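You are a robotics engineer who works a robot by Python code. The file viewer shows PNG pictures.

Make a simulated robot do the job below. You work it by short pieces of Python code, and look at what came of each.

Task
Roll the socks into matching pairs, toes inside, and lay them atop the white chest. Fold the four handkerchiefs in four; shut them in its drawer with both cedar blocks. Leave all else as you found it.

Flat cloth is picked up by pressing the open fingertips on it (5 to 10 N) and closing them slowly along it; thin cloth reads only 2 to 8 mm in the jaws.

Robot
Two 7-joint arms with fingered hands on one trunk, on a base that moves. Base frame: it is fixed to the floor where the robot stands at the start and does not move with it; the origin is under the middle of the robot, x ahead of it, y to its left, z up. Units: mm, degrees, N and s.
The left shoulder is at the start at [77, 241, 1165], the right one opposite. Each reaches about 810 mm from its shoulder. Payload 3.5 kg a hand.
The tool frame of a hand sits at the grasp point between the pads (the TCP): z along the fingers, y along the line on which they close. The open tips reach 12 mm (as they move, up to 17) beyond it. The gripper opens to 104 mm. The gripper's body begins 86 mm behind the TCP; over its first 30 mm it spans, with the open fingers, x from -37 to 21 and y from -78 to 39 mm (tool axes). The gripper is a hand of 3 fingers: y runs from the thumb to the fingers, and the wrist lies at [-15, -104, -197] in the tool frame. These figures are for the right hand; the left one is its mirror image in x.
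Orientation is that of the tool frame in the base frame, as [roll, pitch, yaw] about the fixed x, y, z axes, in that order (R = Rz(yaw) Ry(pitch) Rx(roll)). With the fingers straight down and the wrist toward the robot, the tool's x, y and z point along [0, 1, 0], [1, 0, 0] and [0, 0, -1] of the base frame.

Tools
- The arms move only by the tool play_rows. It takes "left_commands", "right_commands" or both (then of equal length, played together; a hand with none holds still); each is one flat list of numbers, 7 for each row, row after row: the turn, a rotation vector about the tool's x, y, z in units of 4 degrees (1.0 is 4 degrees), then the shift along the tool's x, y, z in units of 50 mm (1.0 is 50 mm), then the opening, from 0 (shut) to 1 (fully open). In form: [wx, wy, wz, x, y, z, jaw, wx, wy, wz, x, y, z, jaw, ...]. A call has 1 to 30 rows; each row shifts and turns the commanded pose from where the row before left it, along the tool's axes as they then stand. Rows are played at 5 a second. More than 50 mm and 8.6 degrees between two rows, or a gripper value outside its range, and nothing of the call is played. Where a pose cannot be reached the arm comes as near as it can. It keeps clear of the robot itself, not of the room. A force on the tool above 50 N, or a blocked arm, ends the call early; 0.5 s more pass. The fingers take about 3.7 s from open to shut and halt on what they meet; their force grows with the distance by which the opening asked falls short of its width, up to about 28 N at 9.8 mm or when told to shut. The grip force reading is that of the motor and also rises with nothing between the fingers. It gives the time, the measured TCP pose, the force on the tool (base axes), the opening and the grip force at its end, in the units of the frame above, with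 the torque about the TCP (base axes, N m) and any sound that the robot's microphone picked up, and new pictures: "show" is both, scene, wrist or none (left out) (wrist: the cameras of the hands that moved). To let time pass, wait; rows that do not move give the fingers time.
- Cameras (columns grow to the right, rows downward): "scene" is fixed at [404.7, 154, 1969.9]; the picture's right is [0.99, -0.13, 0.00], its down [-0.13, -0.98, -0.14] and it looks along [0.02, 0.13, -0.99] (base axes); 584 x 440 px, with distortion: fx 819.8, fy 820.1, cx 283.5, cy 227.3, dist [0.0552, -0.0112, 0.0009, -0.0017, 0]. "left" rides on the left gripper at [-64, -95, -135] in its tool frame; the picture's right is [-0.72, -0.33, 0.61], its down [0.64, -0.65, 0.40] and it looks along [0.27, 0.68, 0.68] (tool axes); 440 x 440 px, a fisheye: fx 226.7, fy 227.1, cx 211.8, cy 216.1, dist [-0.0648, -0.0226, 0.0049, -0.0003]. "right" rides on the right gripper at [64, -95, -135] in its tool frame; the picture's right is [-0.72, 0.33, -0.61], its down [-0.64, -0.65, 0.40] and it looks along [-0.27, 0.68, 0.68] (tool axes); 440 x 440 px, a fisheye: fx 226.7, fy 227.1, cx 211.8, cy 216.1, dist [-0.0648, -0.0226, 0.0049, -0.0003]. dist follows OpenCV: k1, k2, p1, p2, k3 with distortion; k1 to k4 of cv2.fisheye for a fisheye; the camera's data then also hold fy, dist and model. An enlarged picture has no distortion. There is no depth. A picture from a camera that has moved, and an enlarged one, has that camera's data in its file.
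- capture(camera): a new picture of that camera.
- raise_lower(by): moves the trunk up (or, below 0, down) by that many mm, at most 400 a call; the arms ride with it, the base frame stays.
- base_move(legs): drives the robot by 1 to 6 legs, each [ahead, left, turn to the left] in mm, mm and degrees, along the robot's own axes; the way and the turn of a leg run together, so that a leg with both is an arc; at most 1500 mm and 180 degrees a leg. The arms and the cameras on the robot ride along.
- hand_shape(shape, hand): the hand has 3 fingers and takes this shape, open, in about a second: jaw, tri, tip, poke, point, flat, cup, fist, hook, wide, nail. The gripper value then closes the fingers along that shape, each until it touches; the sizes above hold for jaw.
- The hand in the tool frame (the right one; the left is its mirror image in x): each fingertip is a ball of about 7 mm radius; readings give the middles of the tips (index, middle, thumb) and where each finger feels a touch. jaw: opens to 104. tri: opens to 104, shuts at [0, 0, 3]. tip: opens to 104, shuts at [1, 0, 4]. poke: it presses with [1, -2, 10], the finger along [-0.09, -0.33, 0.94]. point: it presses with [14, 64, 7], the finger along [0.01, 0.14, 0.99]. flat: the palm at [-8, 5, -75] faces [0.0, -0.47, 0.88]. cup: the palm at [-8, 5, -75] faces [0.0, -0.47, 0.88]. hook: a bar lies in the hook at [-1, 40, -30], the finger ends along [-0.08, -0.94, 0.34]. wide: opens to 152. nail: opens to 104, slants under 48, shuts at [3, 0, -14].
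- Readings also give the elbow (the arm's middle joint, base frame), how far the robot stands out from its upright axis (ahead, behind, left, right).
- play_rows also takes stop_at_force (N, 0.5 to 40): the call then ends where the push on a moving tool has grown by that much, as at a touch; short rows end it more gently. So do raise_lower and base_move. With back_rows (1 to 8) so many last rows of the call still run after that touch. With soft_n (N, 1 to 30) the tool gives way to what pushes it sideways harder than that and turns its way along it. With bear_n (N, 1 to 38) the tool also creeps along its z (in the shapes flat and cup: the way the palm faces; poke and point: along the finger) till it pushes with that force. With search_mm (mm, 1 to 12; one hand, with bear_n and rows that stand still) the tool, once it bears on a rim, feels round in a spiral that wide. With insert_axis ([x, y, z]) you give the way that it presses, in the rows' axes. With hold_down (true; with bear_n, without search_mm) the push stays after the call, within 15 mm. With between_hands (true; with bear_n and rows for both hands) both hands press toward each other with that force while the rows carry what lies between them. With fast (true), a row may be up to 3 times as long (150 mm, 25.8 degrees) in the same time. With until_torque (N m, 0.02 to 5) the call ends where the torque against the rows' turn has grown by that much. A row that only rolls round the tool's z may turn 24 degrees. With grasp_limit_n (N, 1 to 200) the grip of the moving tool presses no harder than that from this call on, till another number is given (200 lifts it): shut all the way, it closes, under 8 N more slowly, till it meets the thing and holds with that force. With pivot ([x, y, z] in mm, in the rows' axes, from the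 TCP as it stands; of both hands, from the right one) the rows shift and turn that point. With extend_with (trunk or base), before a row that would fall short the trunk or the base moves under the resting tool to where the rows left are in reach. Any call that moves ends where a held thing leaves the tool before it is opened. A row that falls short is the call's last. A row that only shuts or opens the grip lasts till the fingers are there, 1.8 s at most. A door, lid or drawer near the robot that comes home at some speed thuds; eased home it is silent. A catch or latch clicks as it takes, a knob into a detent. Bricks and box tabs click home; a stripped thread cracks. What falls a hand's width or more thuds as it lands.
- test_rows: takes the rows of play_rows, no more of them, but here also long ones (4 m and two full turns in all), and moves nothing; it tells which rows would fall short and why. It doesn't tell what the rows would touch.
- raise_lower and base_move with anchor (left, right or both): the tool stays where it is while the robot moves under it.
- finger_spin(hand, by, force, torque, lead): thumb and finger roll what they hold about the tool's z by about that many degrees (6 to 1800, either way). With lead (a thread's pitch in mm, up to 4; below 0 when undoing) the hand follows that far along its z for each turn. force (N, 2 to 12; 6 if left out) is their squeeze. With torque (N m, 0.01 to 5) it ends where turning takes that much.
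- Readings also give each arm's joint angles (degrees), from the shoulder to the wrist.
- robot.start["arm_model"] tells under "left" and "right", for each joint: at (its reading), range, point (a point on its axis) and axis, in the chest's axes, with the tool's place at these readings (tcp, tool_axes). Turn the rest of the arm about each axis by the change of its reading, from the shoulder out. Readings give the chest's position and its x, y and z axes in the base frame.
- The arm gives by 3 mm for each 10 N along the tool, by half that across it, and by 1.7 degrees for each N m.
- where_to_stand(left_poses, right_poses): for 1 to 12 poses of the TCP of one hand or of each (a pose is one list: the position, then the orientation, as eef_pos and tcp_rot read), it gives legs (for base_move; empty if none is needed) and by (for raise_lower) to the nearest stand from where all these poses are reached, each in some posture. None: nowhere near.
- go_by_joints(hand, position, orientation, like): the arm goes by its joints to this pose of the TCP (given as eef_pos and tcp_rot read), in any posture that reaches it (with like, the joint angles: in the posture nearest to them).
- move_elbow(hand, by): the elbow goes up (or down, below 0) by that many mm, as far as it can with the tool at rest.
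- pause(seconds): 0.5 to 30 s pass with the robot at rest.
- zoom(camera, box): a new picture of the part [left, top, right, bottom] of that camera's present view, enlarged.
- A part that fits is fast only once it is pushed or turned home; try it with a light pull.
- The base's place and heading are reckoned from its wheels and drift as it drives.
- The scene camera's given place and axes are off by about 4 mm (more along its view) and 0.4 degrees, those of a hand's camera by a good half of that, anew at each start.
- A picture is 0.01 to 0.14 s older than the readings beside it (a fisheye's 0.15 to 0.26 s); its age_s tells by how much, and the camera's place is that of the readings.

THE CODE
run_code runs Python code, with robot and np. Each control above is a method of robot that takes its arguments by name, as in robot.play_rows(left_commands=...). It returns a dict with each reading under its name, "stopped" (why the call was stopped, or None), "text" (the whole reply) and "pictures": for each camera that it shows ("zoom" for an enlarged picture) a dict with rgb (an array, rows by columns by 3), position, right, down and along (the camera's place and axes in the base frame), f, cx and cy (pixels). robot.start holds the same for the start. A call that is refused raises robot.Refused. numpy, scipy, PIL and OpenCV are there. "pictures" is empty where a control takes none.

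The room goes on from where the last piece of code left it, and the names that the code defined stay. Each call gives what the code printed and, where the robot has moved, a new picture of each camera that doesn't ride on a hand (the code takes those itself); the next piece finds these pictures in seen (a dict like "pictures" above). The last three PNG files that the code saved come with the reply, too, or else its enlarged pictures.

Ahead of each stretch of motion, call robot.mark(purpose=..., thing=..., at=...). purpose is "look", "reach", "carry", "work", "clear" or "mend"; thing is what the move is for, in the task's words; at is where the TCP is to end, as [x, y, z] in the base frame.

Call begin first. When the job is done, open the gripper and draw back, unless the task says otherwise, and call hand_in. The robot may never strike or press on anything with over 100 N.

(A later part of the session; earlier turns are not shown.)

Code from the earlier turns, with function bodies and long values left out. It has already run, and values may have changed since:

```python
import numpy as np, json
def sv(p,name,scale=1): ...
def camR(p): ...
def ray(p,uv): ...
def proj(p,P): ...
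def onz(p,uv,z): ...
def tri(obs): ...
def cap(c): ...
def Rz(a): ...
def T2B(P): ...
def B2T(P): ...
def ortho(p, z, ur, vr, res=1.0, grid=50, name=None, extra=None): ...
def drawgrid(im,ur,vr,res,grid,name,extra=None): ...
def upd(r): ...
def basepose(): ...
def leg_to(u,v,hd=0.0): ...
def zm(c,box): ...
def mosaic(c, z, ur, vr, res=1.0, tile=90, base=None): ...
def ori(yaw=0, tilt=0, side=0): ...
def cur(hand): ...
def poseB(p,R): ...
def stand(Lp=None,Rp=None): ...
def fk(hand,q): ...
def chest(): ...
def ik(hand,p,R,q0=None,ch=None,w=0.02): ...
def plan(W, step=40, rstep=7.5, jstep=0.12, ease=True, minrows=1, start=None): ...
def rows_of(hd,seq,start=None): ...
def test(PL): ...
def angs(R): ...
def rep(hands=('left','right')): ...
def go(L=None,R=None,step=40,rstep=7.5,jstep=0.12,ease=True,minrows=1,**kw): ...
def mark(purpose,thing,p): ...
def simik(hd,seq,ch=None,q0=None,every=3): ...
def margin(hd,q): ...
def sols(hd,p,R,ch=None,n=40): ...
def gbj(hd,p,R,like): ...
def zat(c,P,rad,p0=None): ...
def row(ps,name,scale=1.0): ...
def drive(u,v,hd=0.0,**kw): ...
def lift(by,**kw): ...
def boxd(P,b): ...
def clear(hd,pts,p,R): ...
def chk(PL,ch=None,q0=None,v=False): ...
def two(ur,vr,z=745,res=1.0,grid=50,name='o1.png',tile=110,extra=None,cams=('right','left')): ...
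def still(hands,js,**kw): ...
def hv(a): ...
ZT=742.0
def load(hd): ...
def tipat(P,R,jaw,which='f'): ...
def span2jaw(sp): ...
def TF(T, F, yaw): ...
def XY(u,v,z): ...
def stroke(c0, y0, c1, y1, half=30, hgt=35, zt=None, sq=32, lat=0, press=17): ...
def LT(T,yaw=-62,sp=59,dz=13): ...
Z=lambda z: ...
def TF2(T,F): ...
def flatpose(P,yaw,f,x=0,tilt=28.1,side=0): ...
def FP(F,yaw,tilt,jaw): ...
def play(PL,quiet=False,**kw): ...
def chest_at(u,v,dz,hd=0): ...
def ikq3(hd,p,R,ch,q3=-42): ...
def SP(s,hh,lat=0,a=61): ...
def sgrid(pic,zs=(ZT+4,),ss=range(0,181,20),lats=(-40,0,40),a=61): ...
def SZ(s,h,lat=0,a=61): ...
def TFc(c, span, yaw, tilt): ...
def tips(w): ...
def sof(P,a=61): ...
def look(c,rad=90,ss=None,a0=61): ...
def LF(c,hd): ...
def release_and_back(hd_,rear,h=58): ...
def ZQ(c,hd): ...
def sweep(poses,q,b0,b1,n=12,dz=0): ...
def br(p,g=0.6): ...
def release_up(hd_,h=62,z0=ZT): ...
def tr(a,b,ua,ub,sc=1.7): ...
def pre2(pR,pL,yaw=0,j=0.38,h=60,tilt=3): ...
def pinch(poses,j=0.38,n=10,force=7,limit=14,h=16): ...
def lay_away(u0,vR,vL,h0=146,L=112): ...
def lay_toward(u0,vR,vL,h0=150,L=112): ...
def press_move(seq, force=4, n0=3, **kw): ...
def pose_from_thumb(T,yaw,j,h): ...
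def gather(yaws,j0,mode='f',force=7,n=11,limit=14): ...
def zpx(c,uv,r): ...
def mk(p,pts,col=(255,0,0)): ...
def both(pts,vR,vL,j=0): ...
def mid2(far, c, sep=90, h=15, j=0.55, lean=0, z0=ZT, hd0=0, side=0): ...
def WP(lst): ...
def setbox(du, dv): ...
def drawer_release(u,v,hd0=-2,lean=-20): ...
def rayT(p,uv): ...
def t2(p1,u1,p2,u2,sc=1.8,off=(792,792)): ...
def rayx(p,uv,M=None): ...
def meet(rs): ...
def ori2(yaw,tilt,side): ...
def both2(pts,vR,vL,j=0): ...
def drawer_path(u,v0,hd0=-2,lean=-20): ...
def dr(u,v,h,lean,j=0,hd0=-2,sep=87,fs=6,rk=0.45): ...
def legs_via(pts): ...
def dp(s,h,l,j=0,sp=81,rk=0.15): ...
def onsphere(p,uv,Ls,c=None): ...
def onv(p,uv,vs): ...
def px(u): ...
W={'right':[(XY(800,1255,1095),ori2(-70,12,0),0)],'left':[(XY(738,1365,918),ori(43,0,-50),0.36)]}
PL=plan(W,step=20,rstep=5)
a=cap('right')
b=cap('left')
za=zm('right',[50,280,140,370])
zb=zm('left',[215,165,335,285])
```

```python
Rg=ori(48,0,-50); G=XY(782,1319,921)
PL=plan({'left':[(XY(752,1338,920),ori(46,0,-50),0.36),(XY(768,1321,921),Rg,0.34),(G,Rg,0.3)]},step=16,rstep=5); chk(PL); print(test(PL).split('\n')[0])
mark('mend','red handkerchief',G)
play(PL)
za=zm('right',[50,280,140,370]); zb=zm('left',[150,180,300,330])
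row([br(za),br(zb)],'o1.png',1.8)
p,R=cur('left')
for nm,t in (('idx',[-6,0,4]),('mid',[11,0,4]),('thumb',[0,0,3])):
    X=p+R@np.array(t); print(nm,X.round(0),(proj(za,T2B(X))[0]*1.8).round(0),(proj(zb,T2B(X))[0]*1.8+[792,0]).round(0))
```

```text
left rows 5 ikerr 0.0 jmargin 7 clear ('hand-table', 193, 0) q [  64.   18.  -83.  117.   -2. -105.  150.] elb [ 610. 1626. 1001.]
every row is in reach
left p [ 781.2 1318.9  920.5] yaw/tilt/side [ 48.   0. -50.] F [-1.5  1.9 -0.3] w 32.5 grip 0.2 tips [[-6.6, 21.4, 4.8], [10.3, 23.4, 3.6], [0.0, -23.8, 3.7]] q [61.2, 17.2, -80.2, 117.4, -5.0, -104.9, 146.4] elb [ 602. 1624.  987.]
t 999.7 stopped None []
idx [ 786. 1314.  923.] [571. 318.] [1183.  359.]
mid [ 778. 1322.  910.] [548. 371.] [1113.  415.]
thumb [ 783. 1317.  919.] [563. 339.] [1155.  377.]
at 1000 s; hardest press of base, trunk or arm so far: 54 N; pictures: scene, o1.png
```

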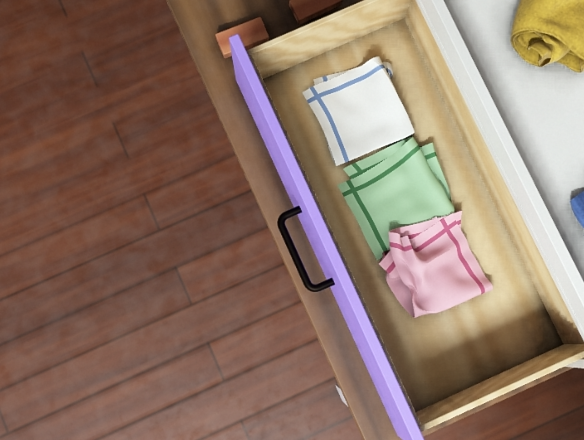

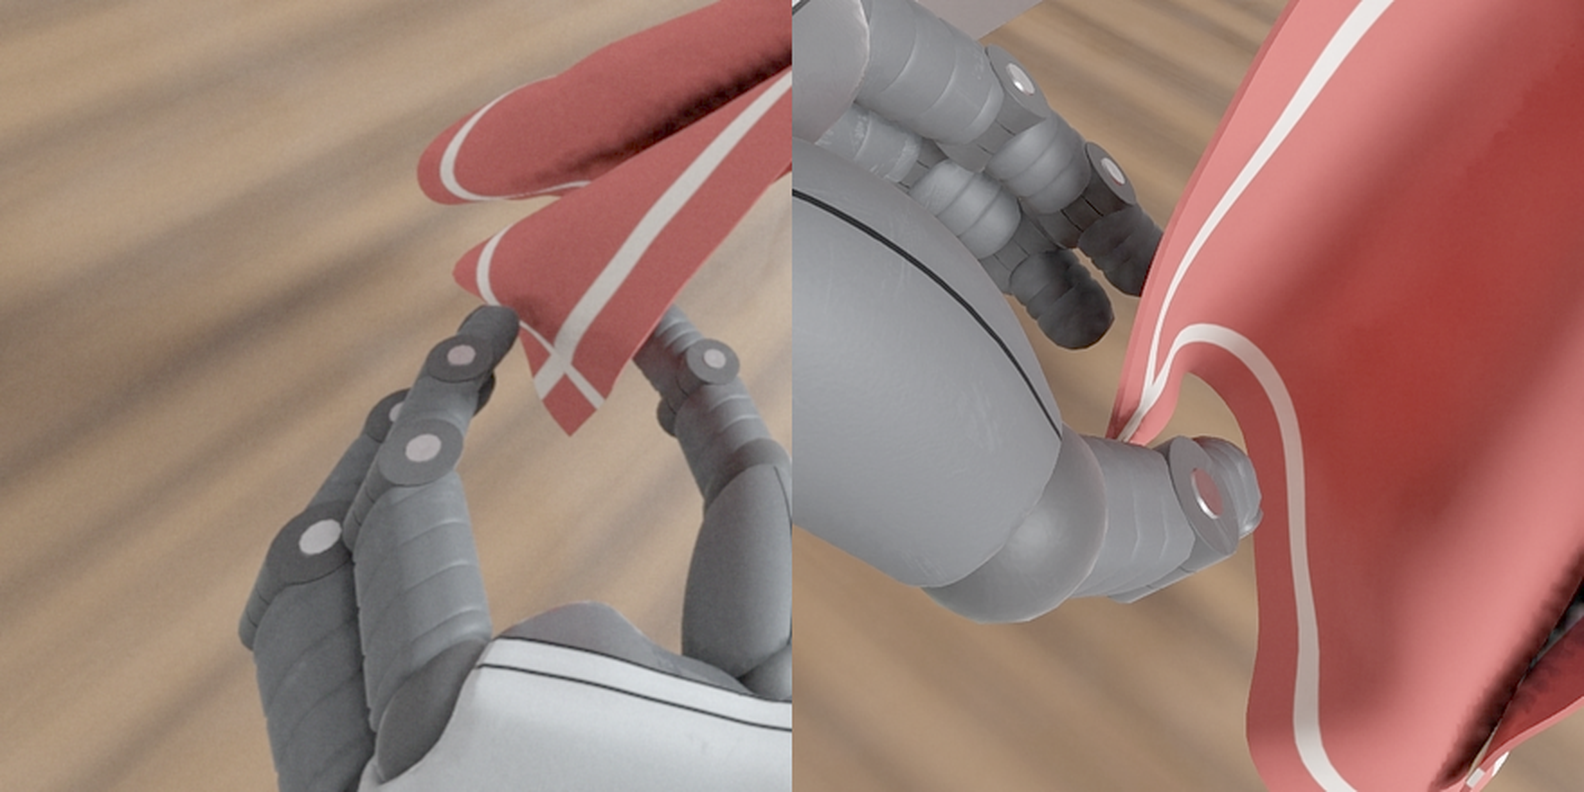

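```python
G=XY(781,1318,923)
PL=plan({'left':[(G,Rg,0.2),(G,Rg,0.0)]},jstep=0.06); play(PL,quiet=True,grasp_limit_n=14)
still(['left'],[0,0])
za=zm('right',[50,280,140,370]); zb=zm('left',[150,180,300,330])
row([br(za),br(zb)],'o1.png',1.8)
```

```text
left p [ 781.1 1318.8  923. ] yaw/tilt/side [ 48.   0. -50.] F [-1.2  1.7 -0.6] w 6.3 grip 14.2 tips [[-6.0, 6.9, 3.0], [10.2, 7.2, 2.4], [-0.4, -3.7, 0.9]] q [61.4, 17.1, -80.0, 117.7, -4.8, -105.2, 146.2] elb [ 602. 1624.  988.]
t 1002.6 stopped None []
at 1003 s; hardest press of base, trunk or arm so far: 54 N; pictures: scene, o1.png
```

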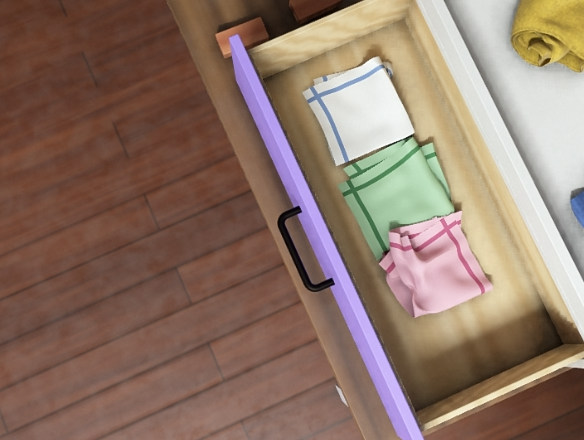

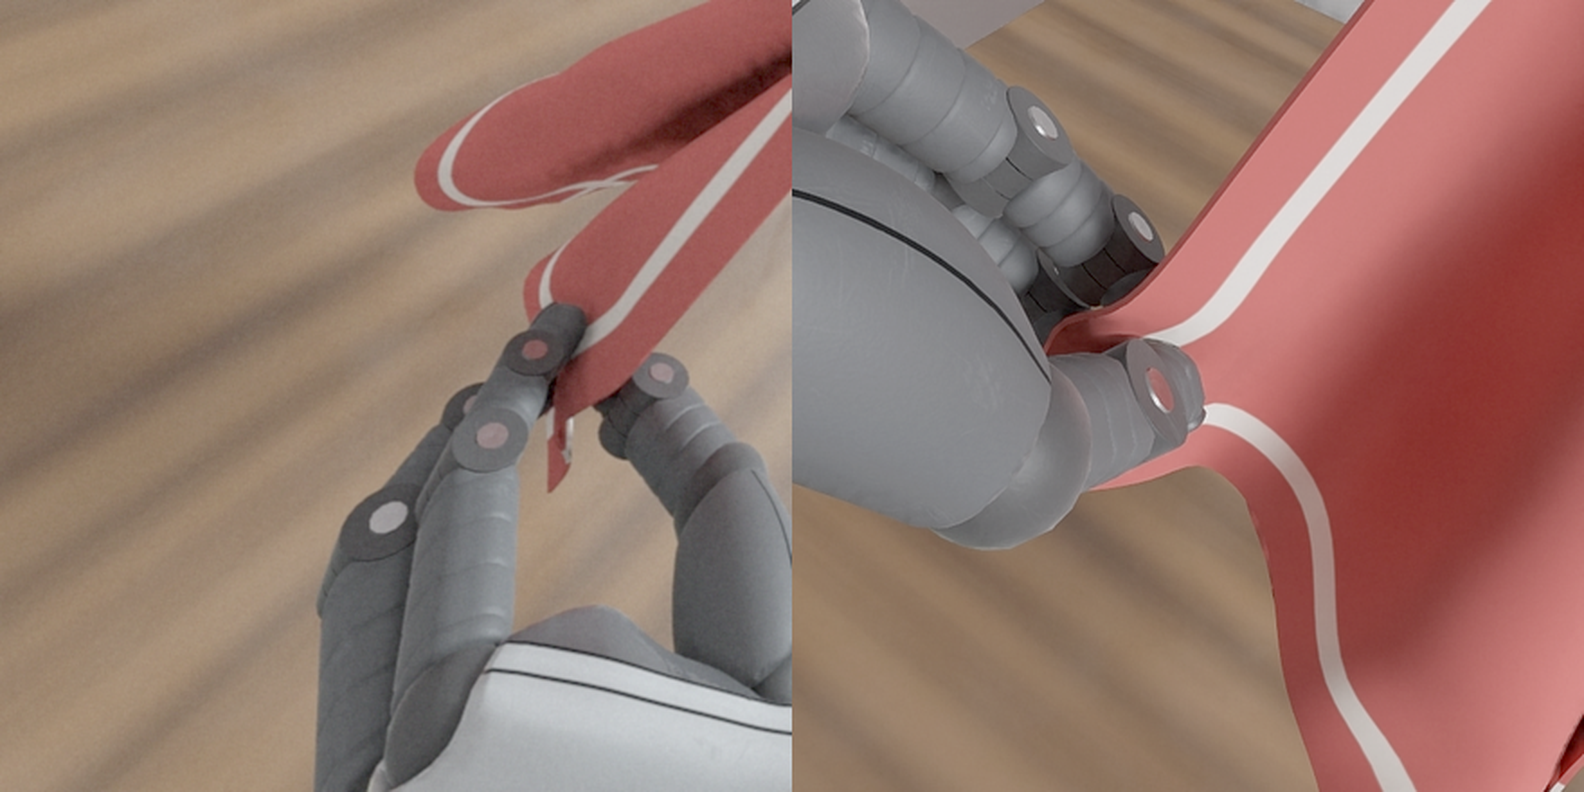

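```python
W={'right':[(XY(785,1252,1085),ori(-40,12,0),0),(XY(755,1248,1050),ori(-5,10,0),0),(XY(724,1244,1012),ori(30,10,0),0)],
   'left':[(XY(770,1368,958),ori(25,0,-38),0),(XY(745,1418,992),ori(-2,5,-18),0),(XY(724,1441,1012),ori(-30,10,0),0)]}
PL=plan(W,step=30,rstep=6.5); chk(PL); print(test(PL).split('\n')[0])
print([round(float(np.linalg.norm(x[0]-y[0]))) for x,y in zip(PL['right'],PL['left'])])
mark('mend','red handkerchief',XY(724,1441,1012))
play(PL)
```

```text
right rows 18 ikerr 0.0 jmargin 2 clear ('hand-table', 316, 17) q [ 125.   42. -114.  131.   54.  -49.   74.] elb [ 536.  904. 1263.]
left rows 18 ikerr 0.0 jmargin 5 clear ('fore-table', 195, 0) q [ 88.  55. -72. 139.  53. -75.  59.] elb [ 572. 1795. 1137.]
every row is in reach
[182, 180, 177, 175, 173, 173, 172, 173, 174, 177, 179, 182, 185, 188, 191, 193, 195, 197]
right p [ 722.7 1243.5 1012.3] yaw/tilt/side [29.7  9.7  0.1] F [0.9 1.6 0.6] w 4.5 grip 13.9 tips [[5.1, 9.2, 2.7], [-10.9, 6.5, 2.0], [-0.1, -3.8, 1.7]] q [126.0, 41.4, -114.3, 131.1, 54.6, -49.4, 74.2] elb [ 536.  904. 1266.]
left p [ 724.  1440.2 1012. ] yaw/tilt/side [-30.   10.1   0.1] F [-0.2 -0.  -0.4] w 4.9 grip 14.0 tips [[-6.0, 6.9, 3.0], [11.0, 6.3, 3.2], [1.7, -3.1, 0.9]] q [87.9, 54.4, -72.4, 138.8, 52.1, -74.8, 59.4] elb [ 573. 1795. 1136.]
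t 1007.9 stopped None []
at 1008 s; hardest press of base, trunk or arm so far: 54 N; pictures: scene
```

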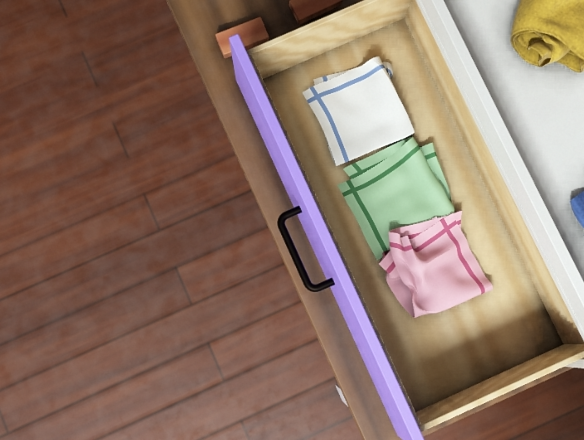

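```python
a=cap('right'); b=cap('left')
row([br(a),br(b)],'o1.png',1.8)
```

```text
at 1008 s; hardest press of base, trunk or arm so far: 54 N; pictures: o1.png
```

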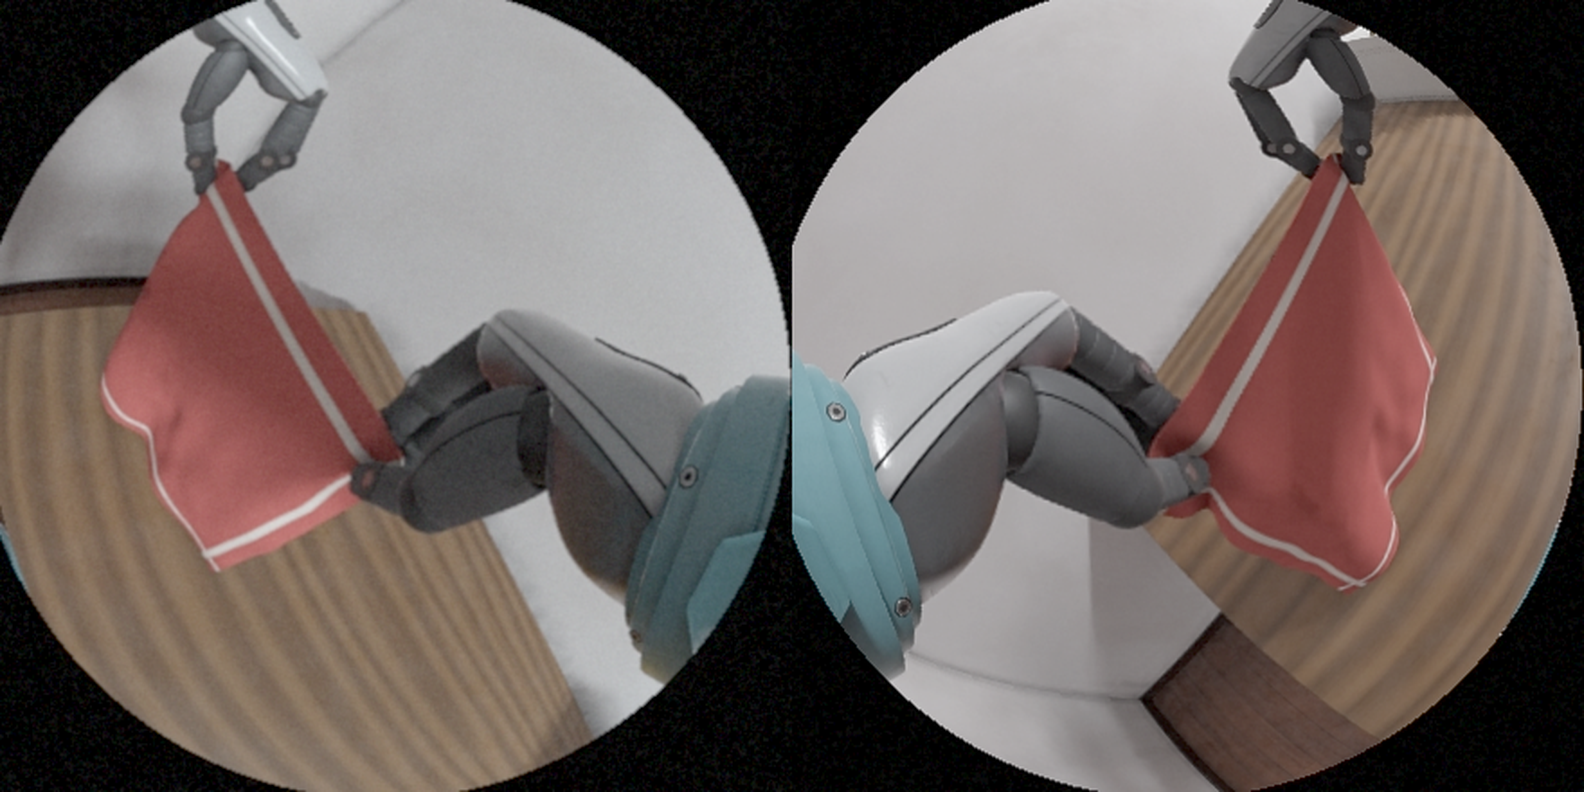

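```python
za=zm('right',[30,170,200,340]); zb=zm('left',[215,170,385,340])
row([br(za),br(zb)],'o1.png',1.8)
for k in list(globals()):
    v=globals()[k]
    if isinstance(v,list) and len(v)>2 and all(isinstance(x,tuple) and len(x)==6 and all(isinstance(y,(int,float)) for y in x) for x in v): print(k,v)
```

```text
at 1009 s; hardest press of base, trunk or arm so far: 54 N; pictures: o1.png
```

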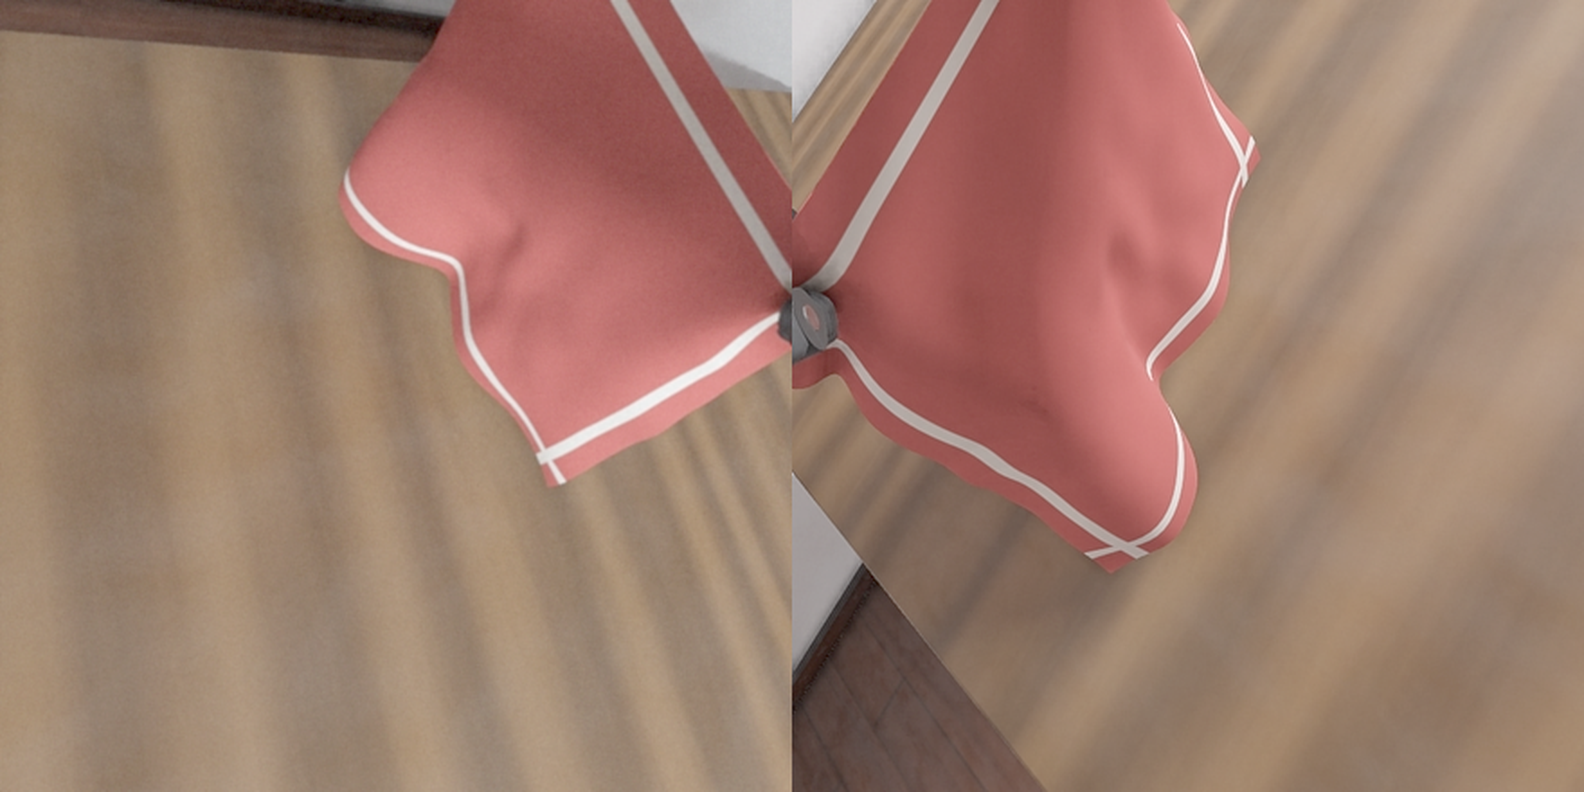

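```python
print('R cross',tr(za,zb,(547,457),(1245,160),1.8),'R tip',tr(za,zb,(548,487),(1260,158),1.8))
print('valley',tr(za,zb,(460,268),(1150,372),1.8))
print('L cross',[B2T(onz(zb,(np.array([[1128,548]])-[792,0])/1.8,z))[0].round(0) for z in (780,790,800)])
print('L bulge',tr(za,zb,(350,200),(1178,480),1.8))
vR,vL=1243.5,1440.5
pts=[(722,252,30,12,0,0),(745,230,30,16,0,0),(778,208,30,22,0,0),(830,167,30,32,0,0),(890,116,30,42,0,0)]
PL=plan(both2(pts,vR,vL),step=18,rstep=5); chk(PL); print(test(PL).split('\n')[0])
```

```text
R cross (array([ 720., 1246.,  799.]), array([0.8, 0.8])) R tip (array([ 722., 1232.,  779.]), array([1., 1.]))
valley (array([ 727., 1371.,  782.]), array([2.5, 2.5]))
L cross [array([ 702., 1454.,  780.]), array([ 699., 1454.,  790.]), array([ 695., 1453.,  800.])]
L bulge (array([ 687., 1416.,  805.]), array([0.3, 0.3]))
right rows 15 ikerr 0.0 jmargin 11 clear ('cam-table', 125, 14) q [ 68.  36. -89.  89. -39. -23. 108.] elb [ 539.  931. 1030.]
left rows 15 ikerr 0.0 jmargin 3 clear ('cam-table', 125, 14) q [ 46.  43. -61.  98. -24. -21.  80.] elb [ 525. 1757.  984.]
every row is in reach
at 1009 s; hardest press of base, trunk or arm so far: 54 N; pictures: scene
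```

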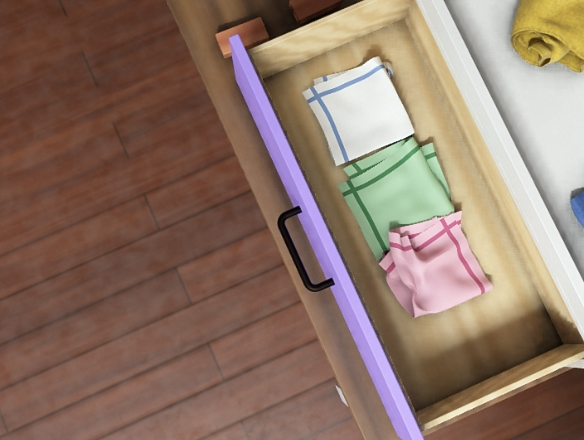

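```python
vR,vL=1242.5,1441.5
PL=plan(both2(pts,vR,vL),step=18,rstep=5)
mark('work','red handkerchief',XY(890,vR,ZT+116))
play(PL)
two((620,940),(1170,1530),z=745,res=0.5,name='o1.png')
a=cap('right'); b=cap('left'); row([br(a),br(b)],'o2.png',1.8)
```

```text
right p [ 891.3 1243.8  858. ] yaw/tilt/side [30.1 42.2 -0.1] F [-0.1  1.   0.7] w 4.2 grip 14.1 tips [[5.1, 9.2, 2.7], [-10.9, 6.5, 2.0], [0.4, -3.0, 1.1]] q [68.2, 35.6, -89.9, 89.0, -39.9, -23.6, 109.9] elb [ 540.  931. 1031.]
left p [ 890.  1441.4  857.6] yaw/tilt/side [-29.8  42.   -0.1] F [-1.4 -0.4 -0.1] w 4.5 grip 14.1 tips [[-6.0, 6.9, 3.0], [11.0, 6.3, 3.2], [-0.1, -2.9, 1.0]] q [47.0, 44.2, -63.2, 98.2, -26.1, -21.9, 83.1] elb [ 528. 1759.  988.]
t 1012.5 stopped None []
at 1013 s; hardest press of base, trunk or arm so far: 54 N; pictures: scene, o1.png, o2.png
```

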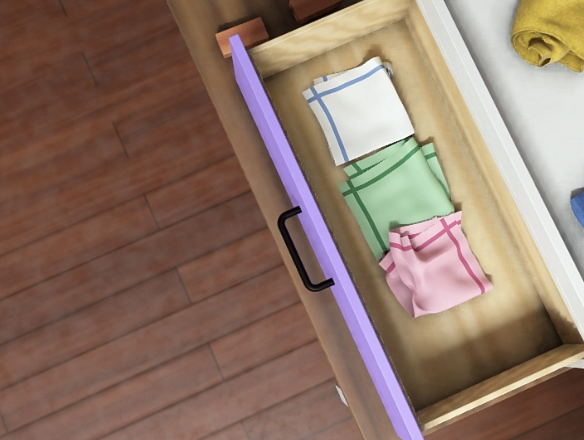

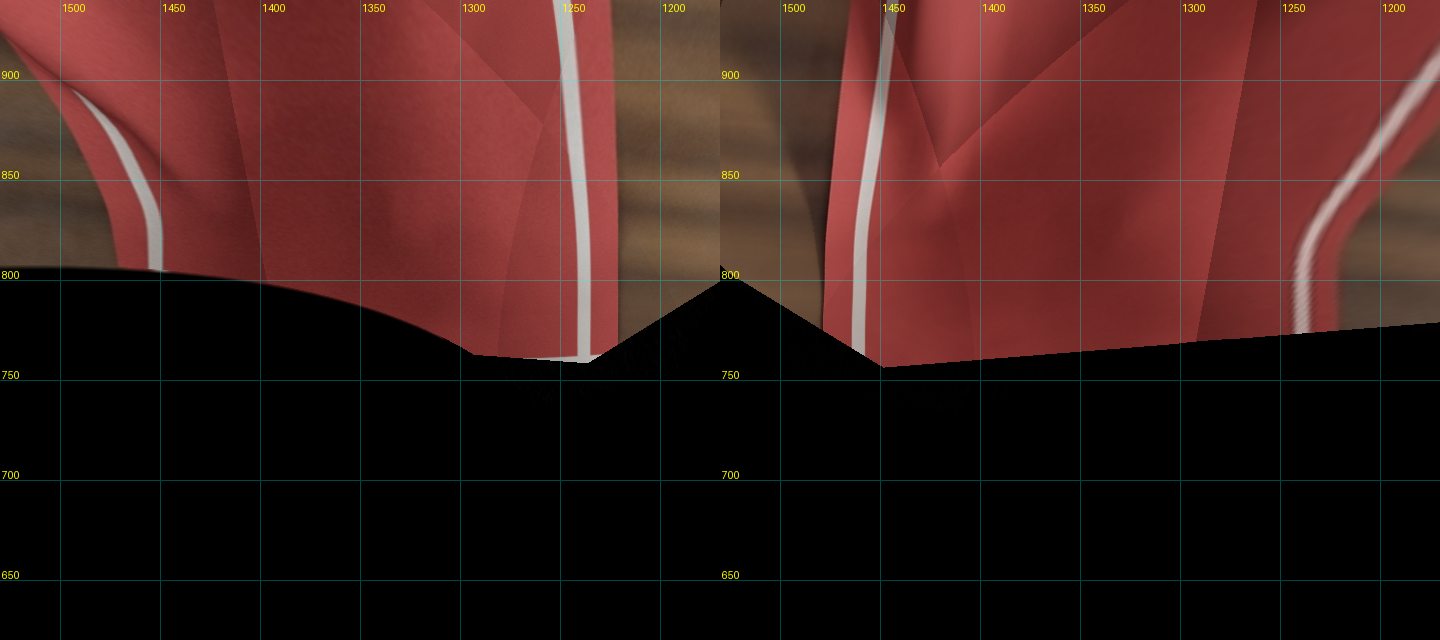

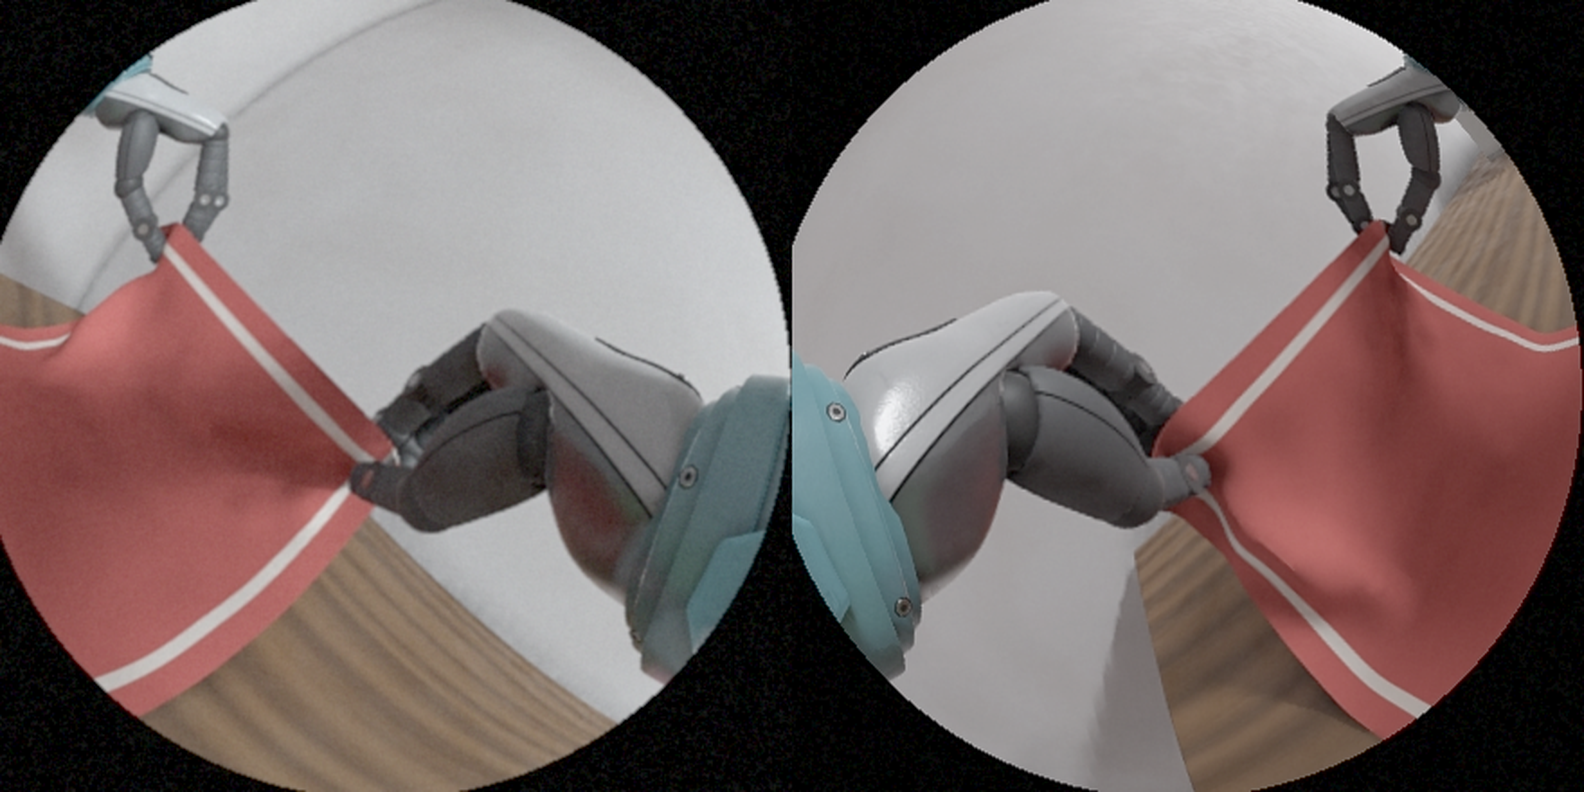

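```python
vR,vL=1247,1446
pts=[(888,104,30,42,0,0),(866,101,30,41,0,0),(832,90,30,38,0,0),(806,68,30,36,0,0),(794,44,30,35,0,0)]
PL=plan(both2(pts,vR,vL),step=16,rstep=5); chk(PL); print(test(PL).split('\n')[0])
mark('work','red handkerchief',XY(794,vR,ZT+44))
play(PL)
two((660,940),(1170,1530),z=745,res=0.5,name='o1.png')
a=cap('right'); b=cap('left'); row([br(a),br(b)],'o2.png',1.8)
```

```text
right rows 10 ikerr 0.0 jmargin 41 clear ('hand-table', 64, 9) q [ 62.  40. -97. 101. -38. -35. 104.] elb [ 510.  914. 1011.]
left rows 10 ikerr 0.0 jmargin 34 clear ('hand-table', 64, 9) q [ 34.  48. -65. 108. -33. -29.  84.] elb [ 478. 1779.  970.]
every row is in reach
right p [ 794.6 1246.6  786.3] yaw/tilt/side [30.  35.2 -0.2] F [0.2 2.3 1.1] w 4.2 grip 14.3 tips [[5.1, 9.2, 2.7], [-10.9, 6.5, 2.0], [0.4, -3.0, 1.1]] q [60.8, 40.1, -96.1, 101.1, -38.0, -34.3, 103.4] elb [ 507.  914. 1009.]
left p [ 793.4 1445.9  786.1] yaw/tilt/side [-30.   35.    0.1] F [-0.9 -1.1 -0.1] w 4.5 grip 14.1 tips [[-6.0, 6.9, 3.0], [11.0, 6.3, 3.2], [-0.1, -2.9, 1.0]] q [33.3, 48.1, -64.3, 108.3, -33.0, -29.0, 83.9] elb [ 477. 1779.  970.]
t 1015.1 stopped None []
at 1015 s; hardest press of base, trunk or arm so far: 54 N; pictures: scene, o1.png, o2.png
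```

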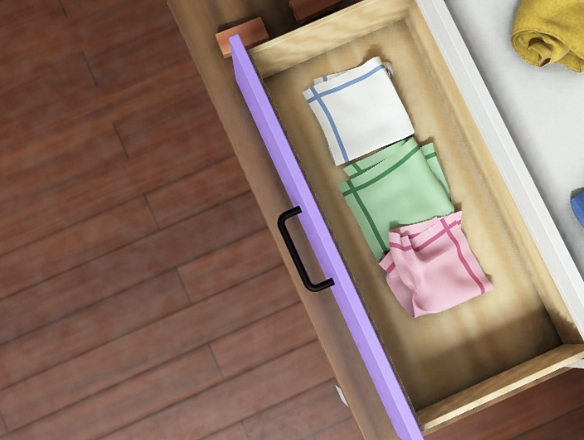

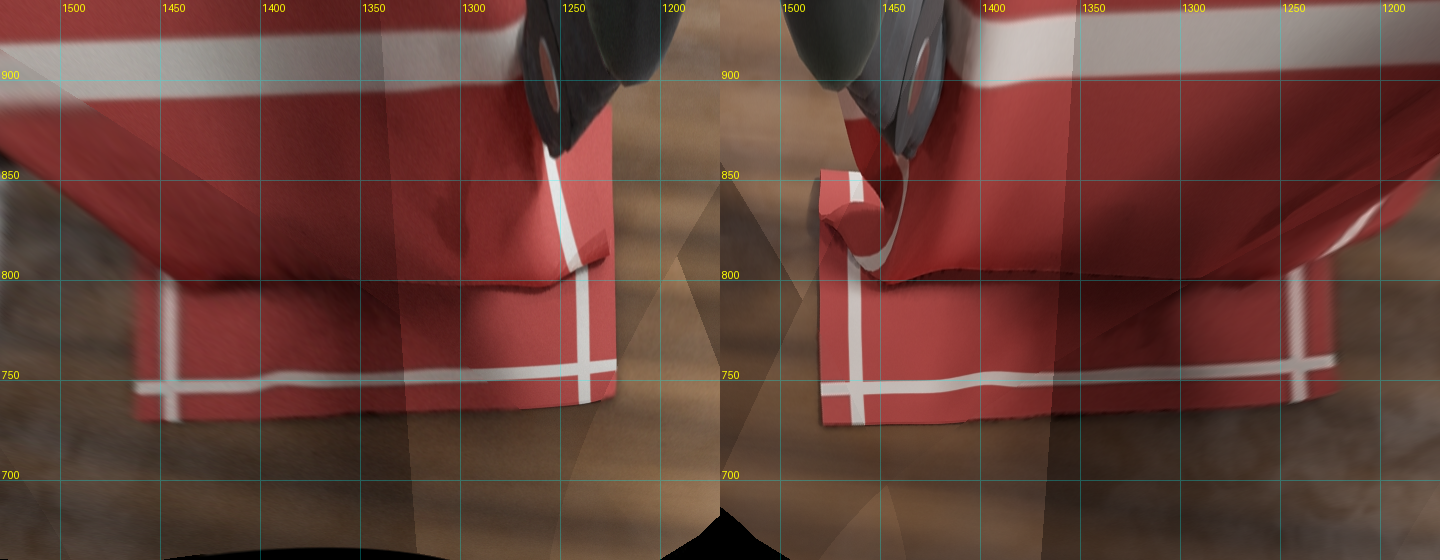

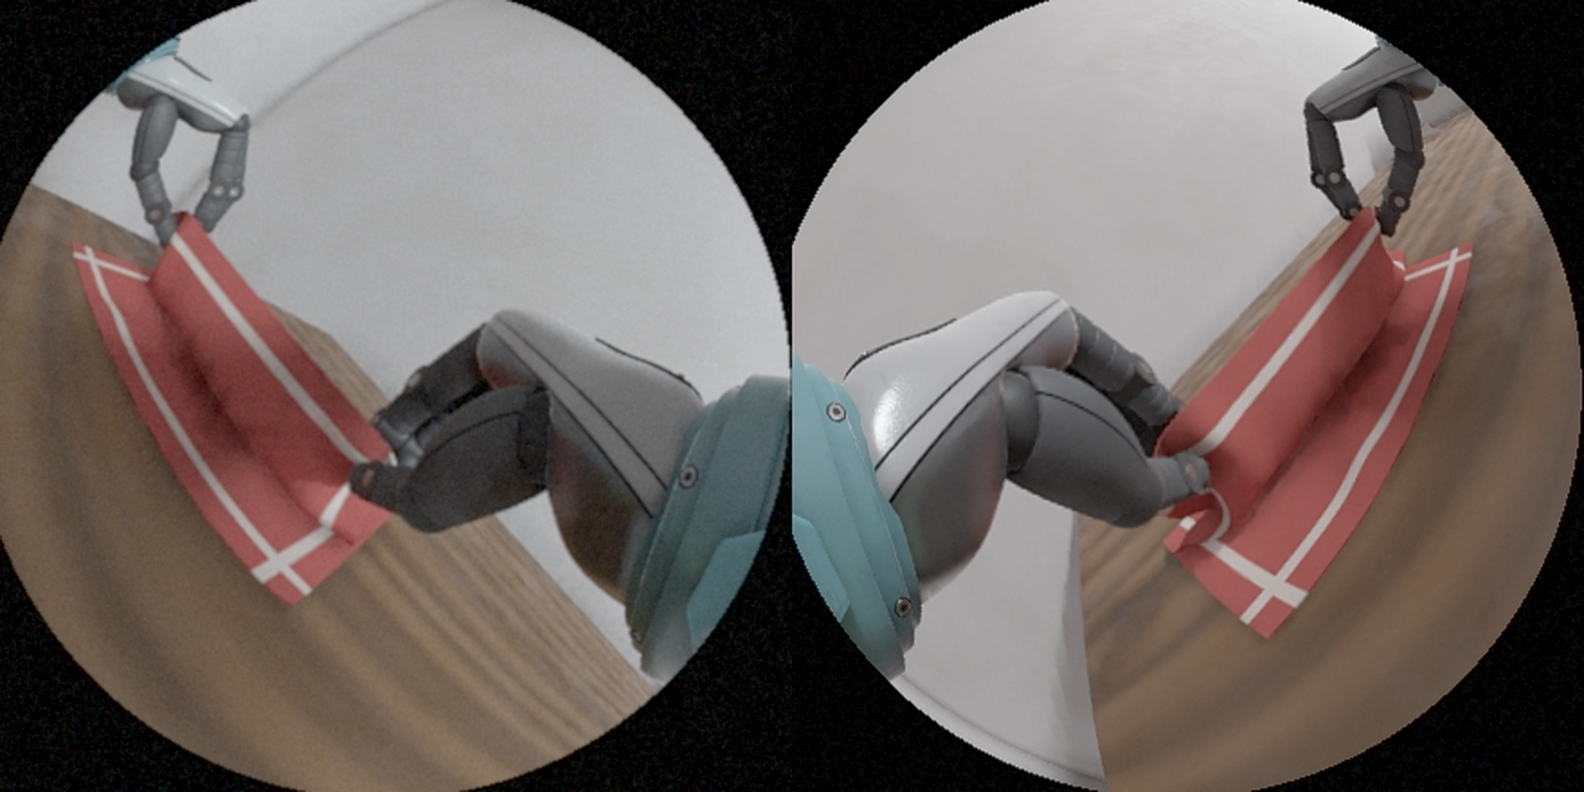

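```python
za=zm('right',[120,220,250,350]); zb=zm('left',[170,230,300,360])
row([br(za),br(zb)],'o1.png',1.8)
zc=zm('right',[30,100,150,220]); zd=zm('left',[270,95,390,215])
row([br(zc),br(zd)],'o2.png',1.8)
```

```text
at 1015 s; hardest press of base, trunk or arm so far: 54 N; pictures: o1.png, o2.png
```

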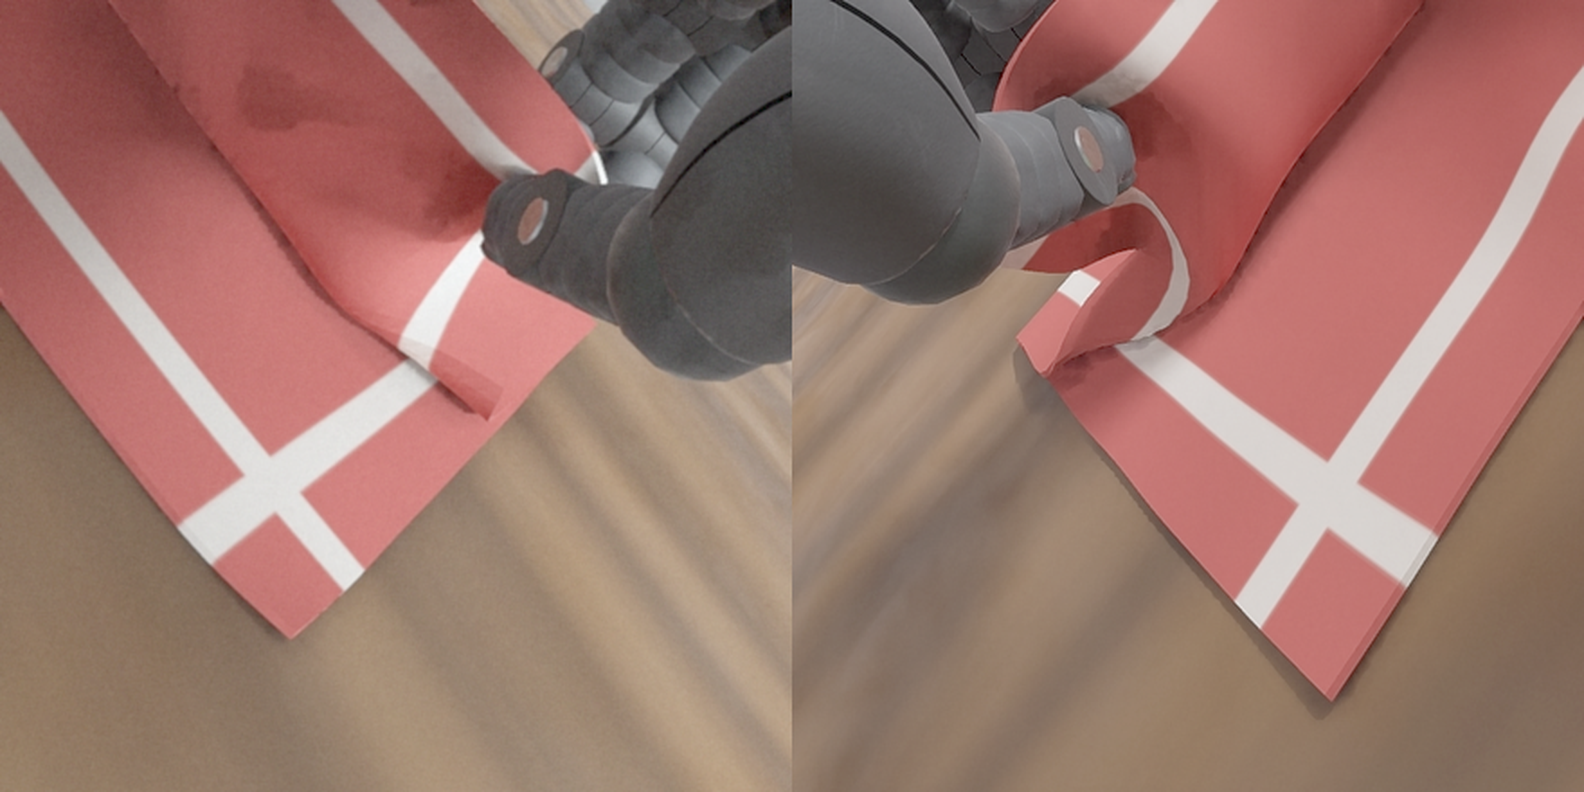

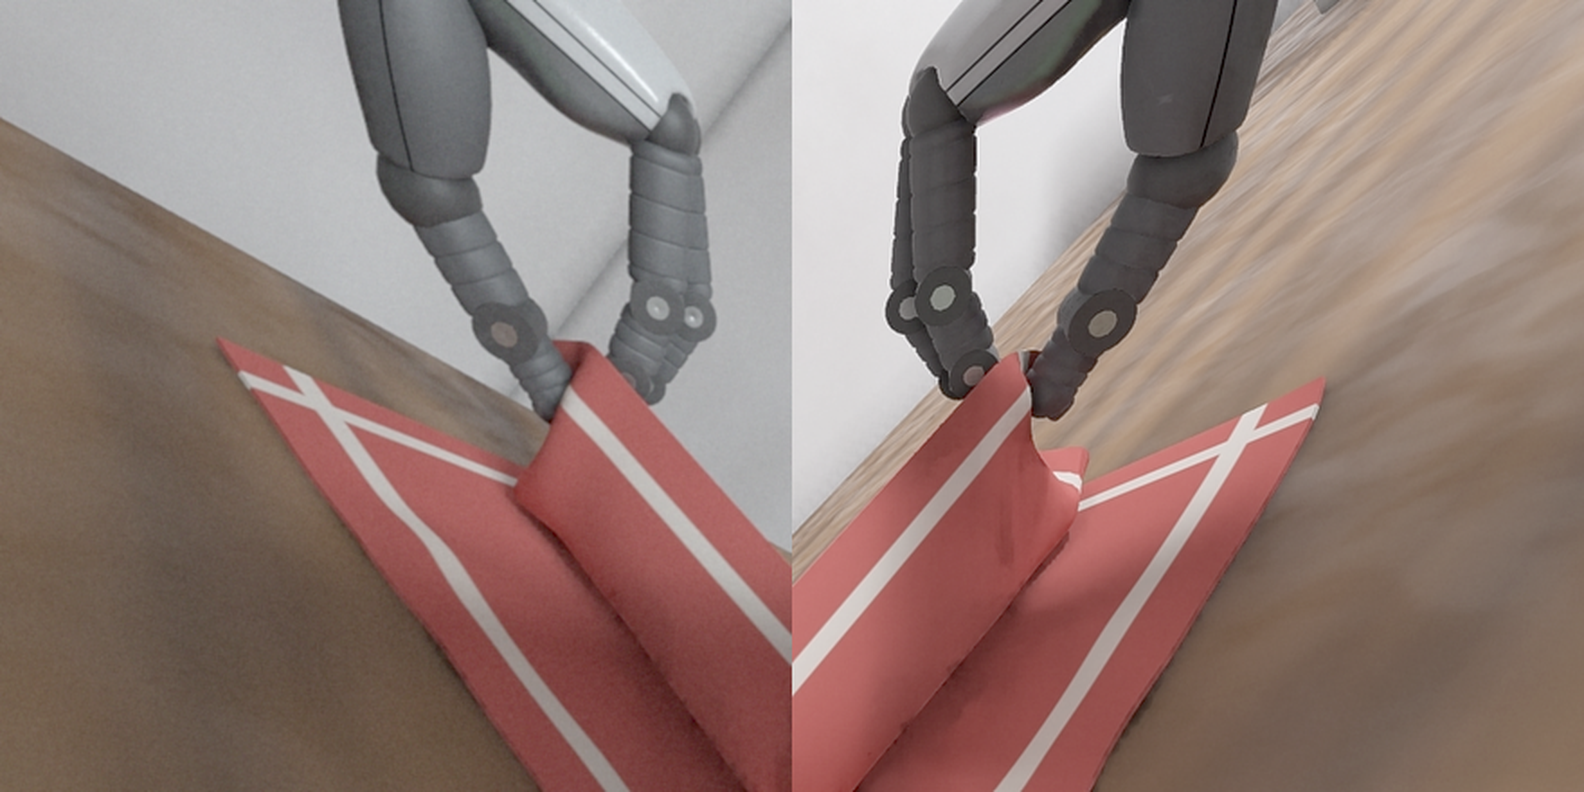

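```python
W={'right':[(XY(778,1248,ZT+39),ori(30,35),0),(XY(767,1249,ZT+28),ori(30,35),0),(XY(765,1249,ZT+19),ori(30,35),0)],
   'left':[(XY(771,1447,ZT+39),ori(-30,35),0),(XY(756,1449,ZT+28),ori(-30,35),0),(XY(753,1449,ZT+19),ori(-30,35),0)]}
PL=plan(W,step=10,rstep=5); chk(PL); print(test(PL).split('\n')[0])
mark('work','red handkerchief',XY(765,1249,ZT+19))
play(PL)
a=cap('right'); b=cap('left'); row([br(a),br(b)],'o2.png',1.8)
zc=zm('right',[50,110,170,230]); zd=zm('left',[260,95,380,215])
row([br(zc),br(zd)],'o1.png',1.8)
```

```text
right rows 6 ikerr 0.0 jmargin 40 clear ('hand-table', 39, 5) q [ 56.  40. -96. 102. -44. -37. 106.] elb [492. 914. 993.]
left rows 6 ikerr 0.0 jmargin 32 clear ('hand-table', 39, 5) q [ 24.  48. -62. 110. -44. -30.  89.] elb [ 445. 1782.  958.]
every row is in reach
right p [ 764.  1249.4  761.9] yaw/tilt/side [30.1 34.9  0.2] F [0.3 2.4 0.6] w 4.2 grip 14.4 tips [[5.1, 9.2, 2.7], [-10.9, 6.5, 2.0], [0.4, -3.0, 1.1]] q [56.1, 40.5, -96.8, 102.3, -43.9, -36.8, 106.0] elb [493. 914. 994.]
left p [ 753.  1449.1  761.4] yaw/tilt/side [-30.   35.1   0.1] F [-0.6 -1.6  0.1] w 4.5 grip 13.9 tips [[-6.0, 6.9, 3.0], [11.0, 6.3, 3.2], [-0.1, -2.9, 1.0]] q [23.3, 48.2, -60.7, 110.3, -43.6, -29.2, 88.1] elb [ 443. 1782.  956.]
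t 1016.8 stopped None []
at 1017 s; hardest press of base, trunk or arm so far: 54 N; pictures: scene, o2.png, o1.png
```

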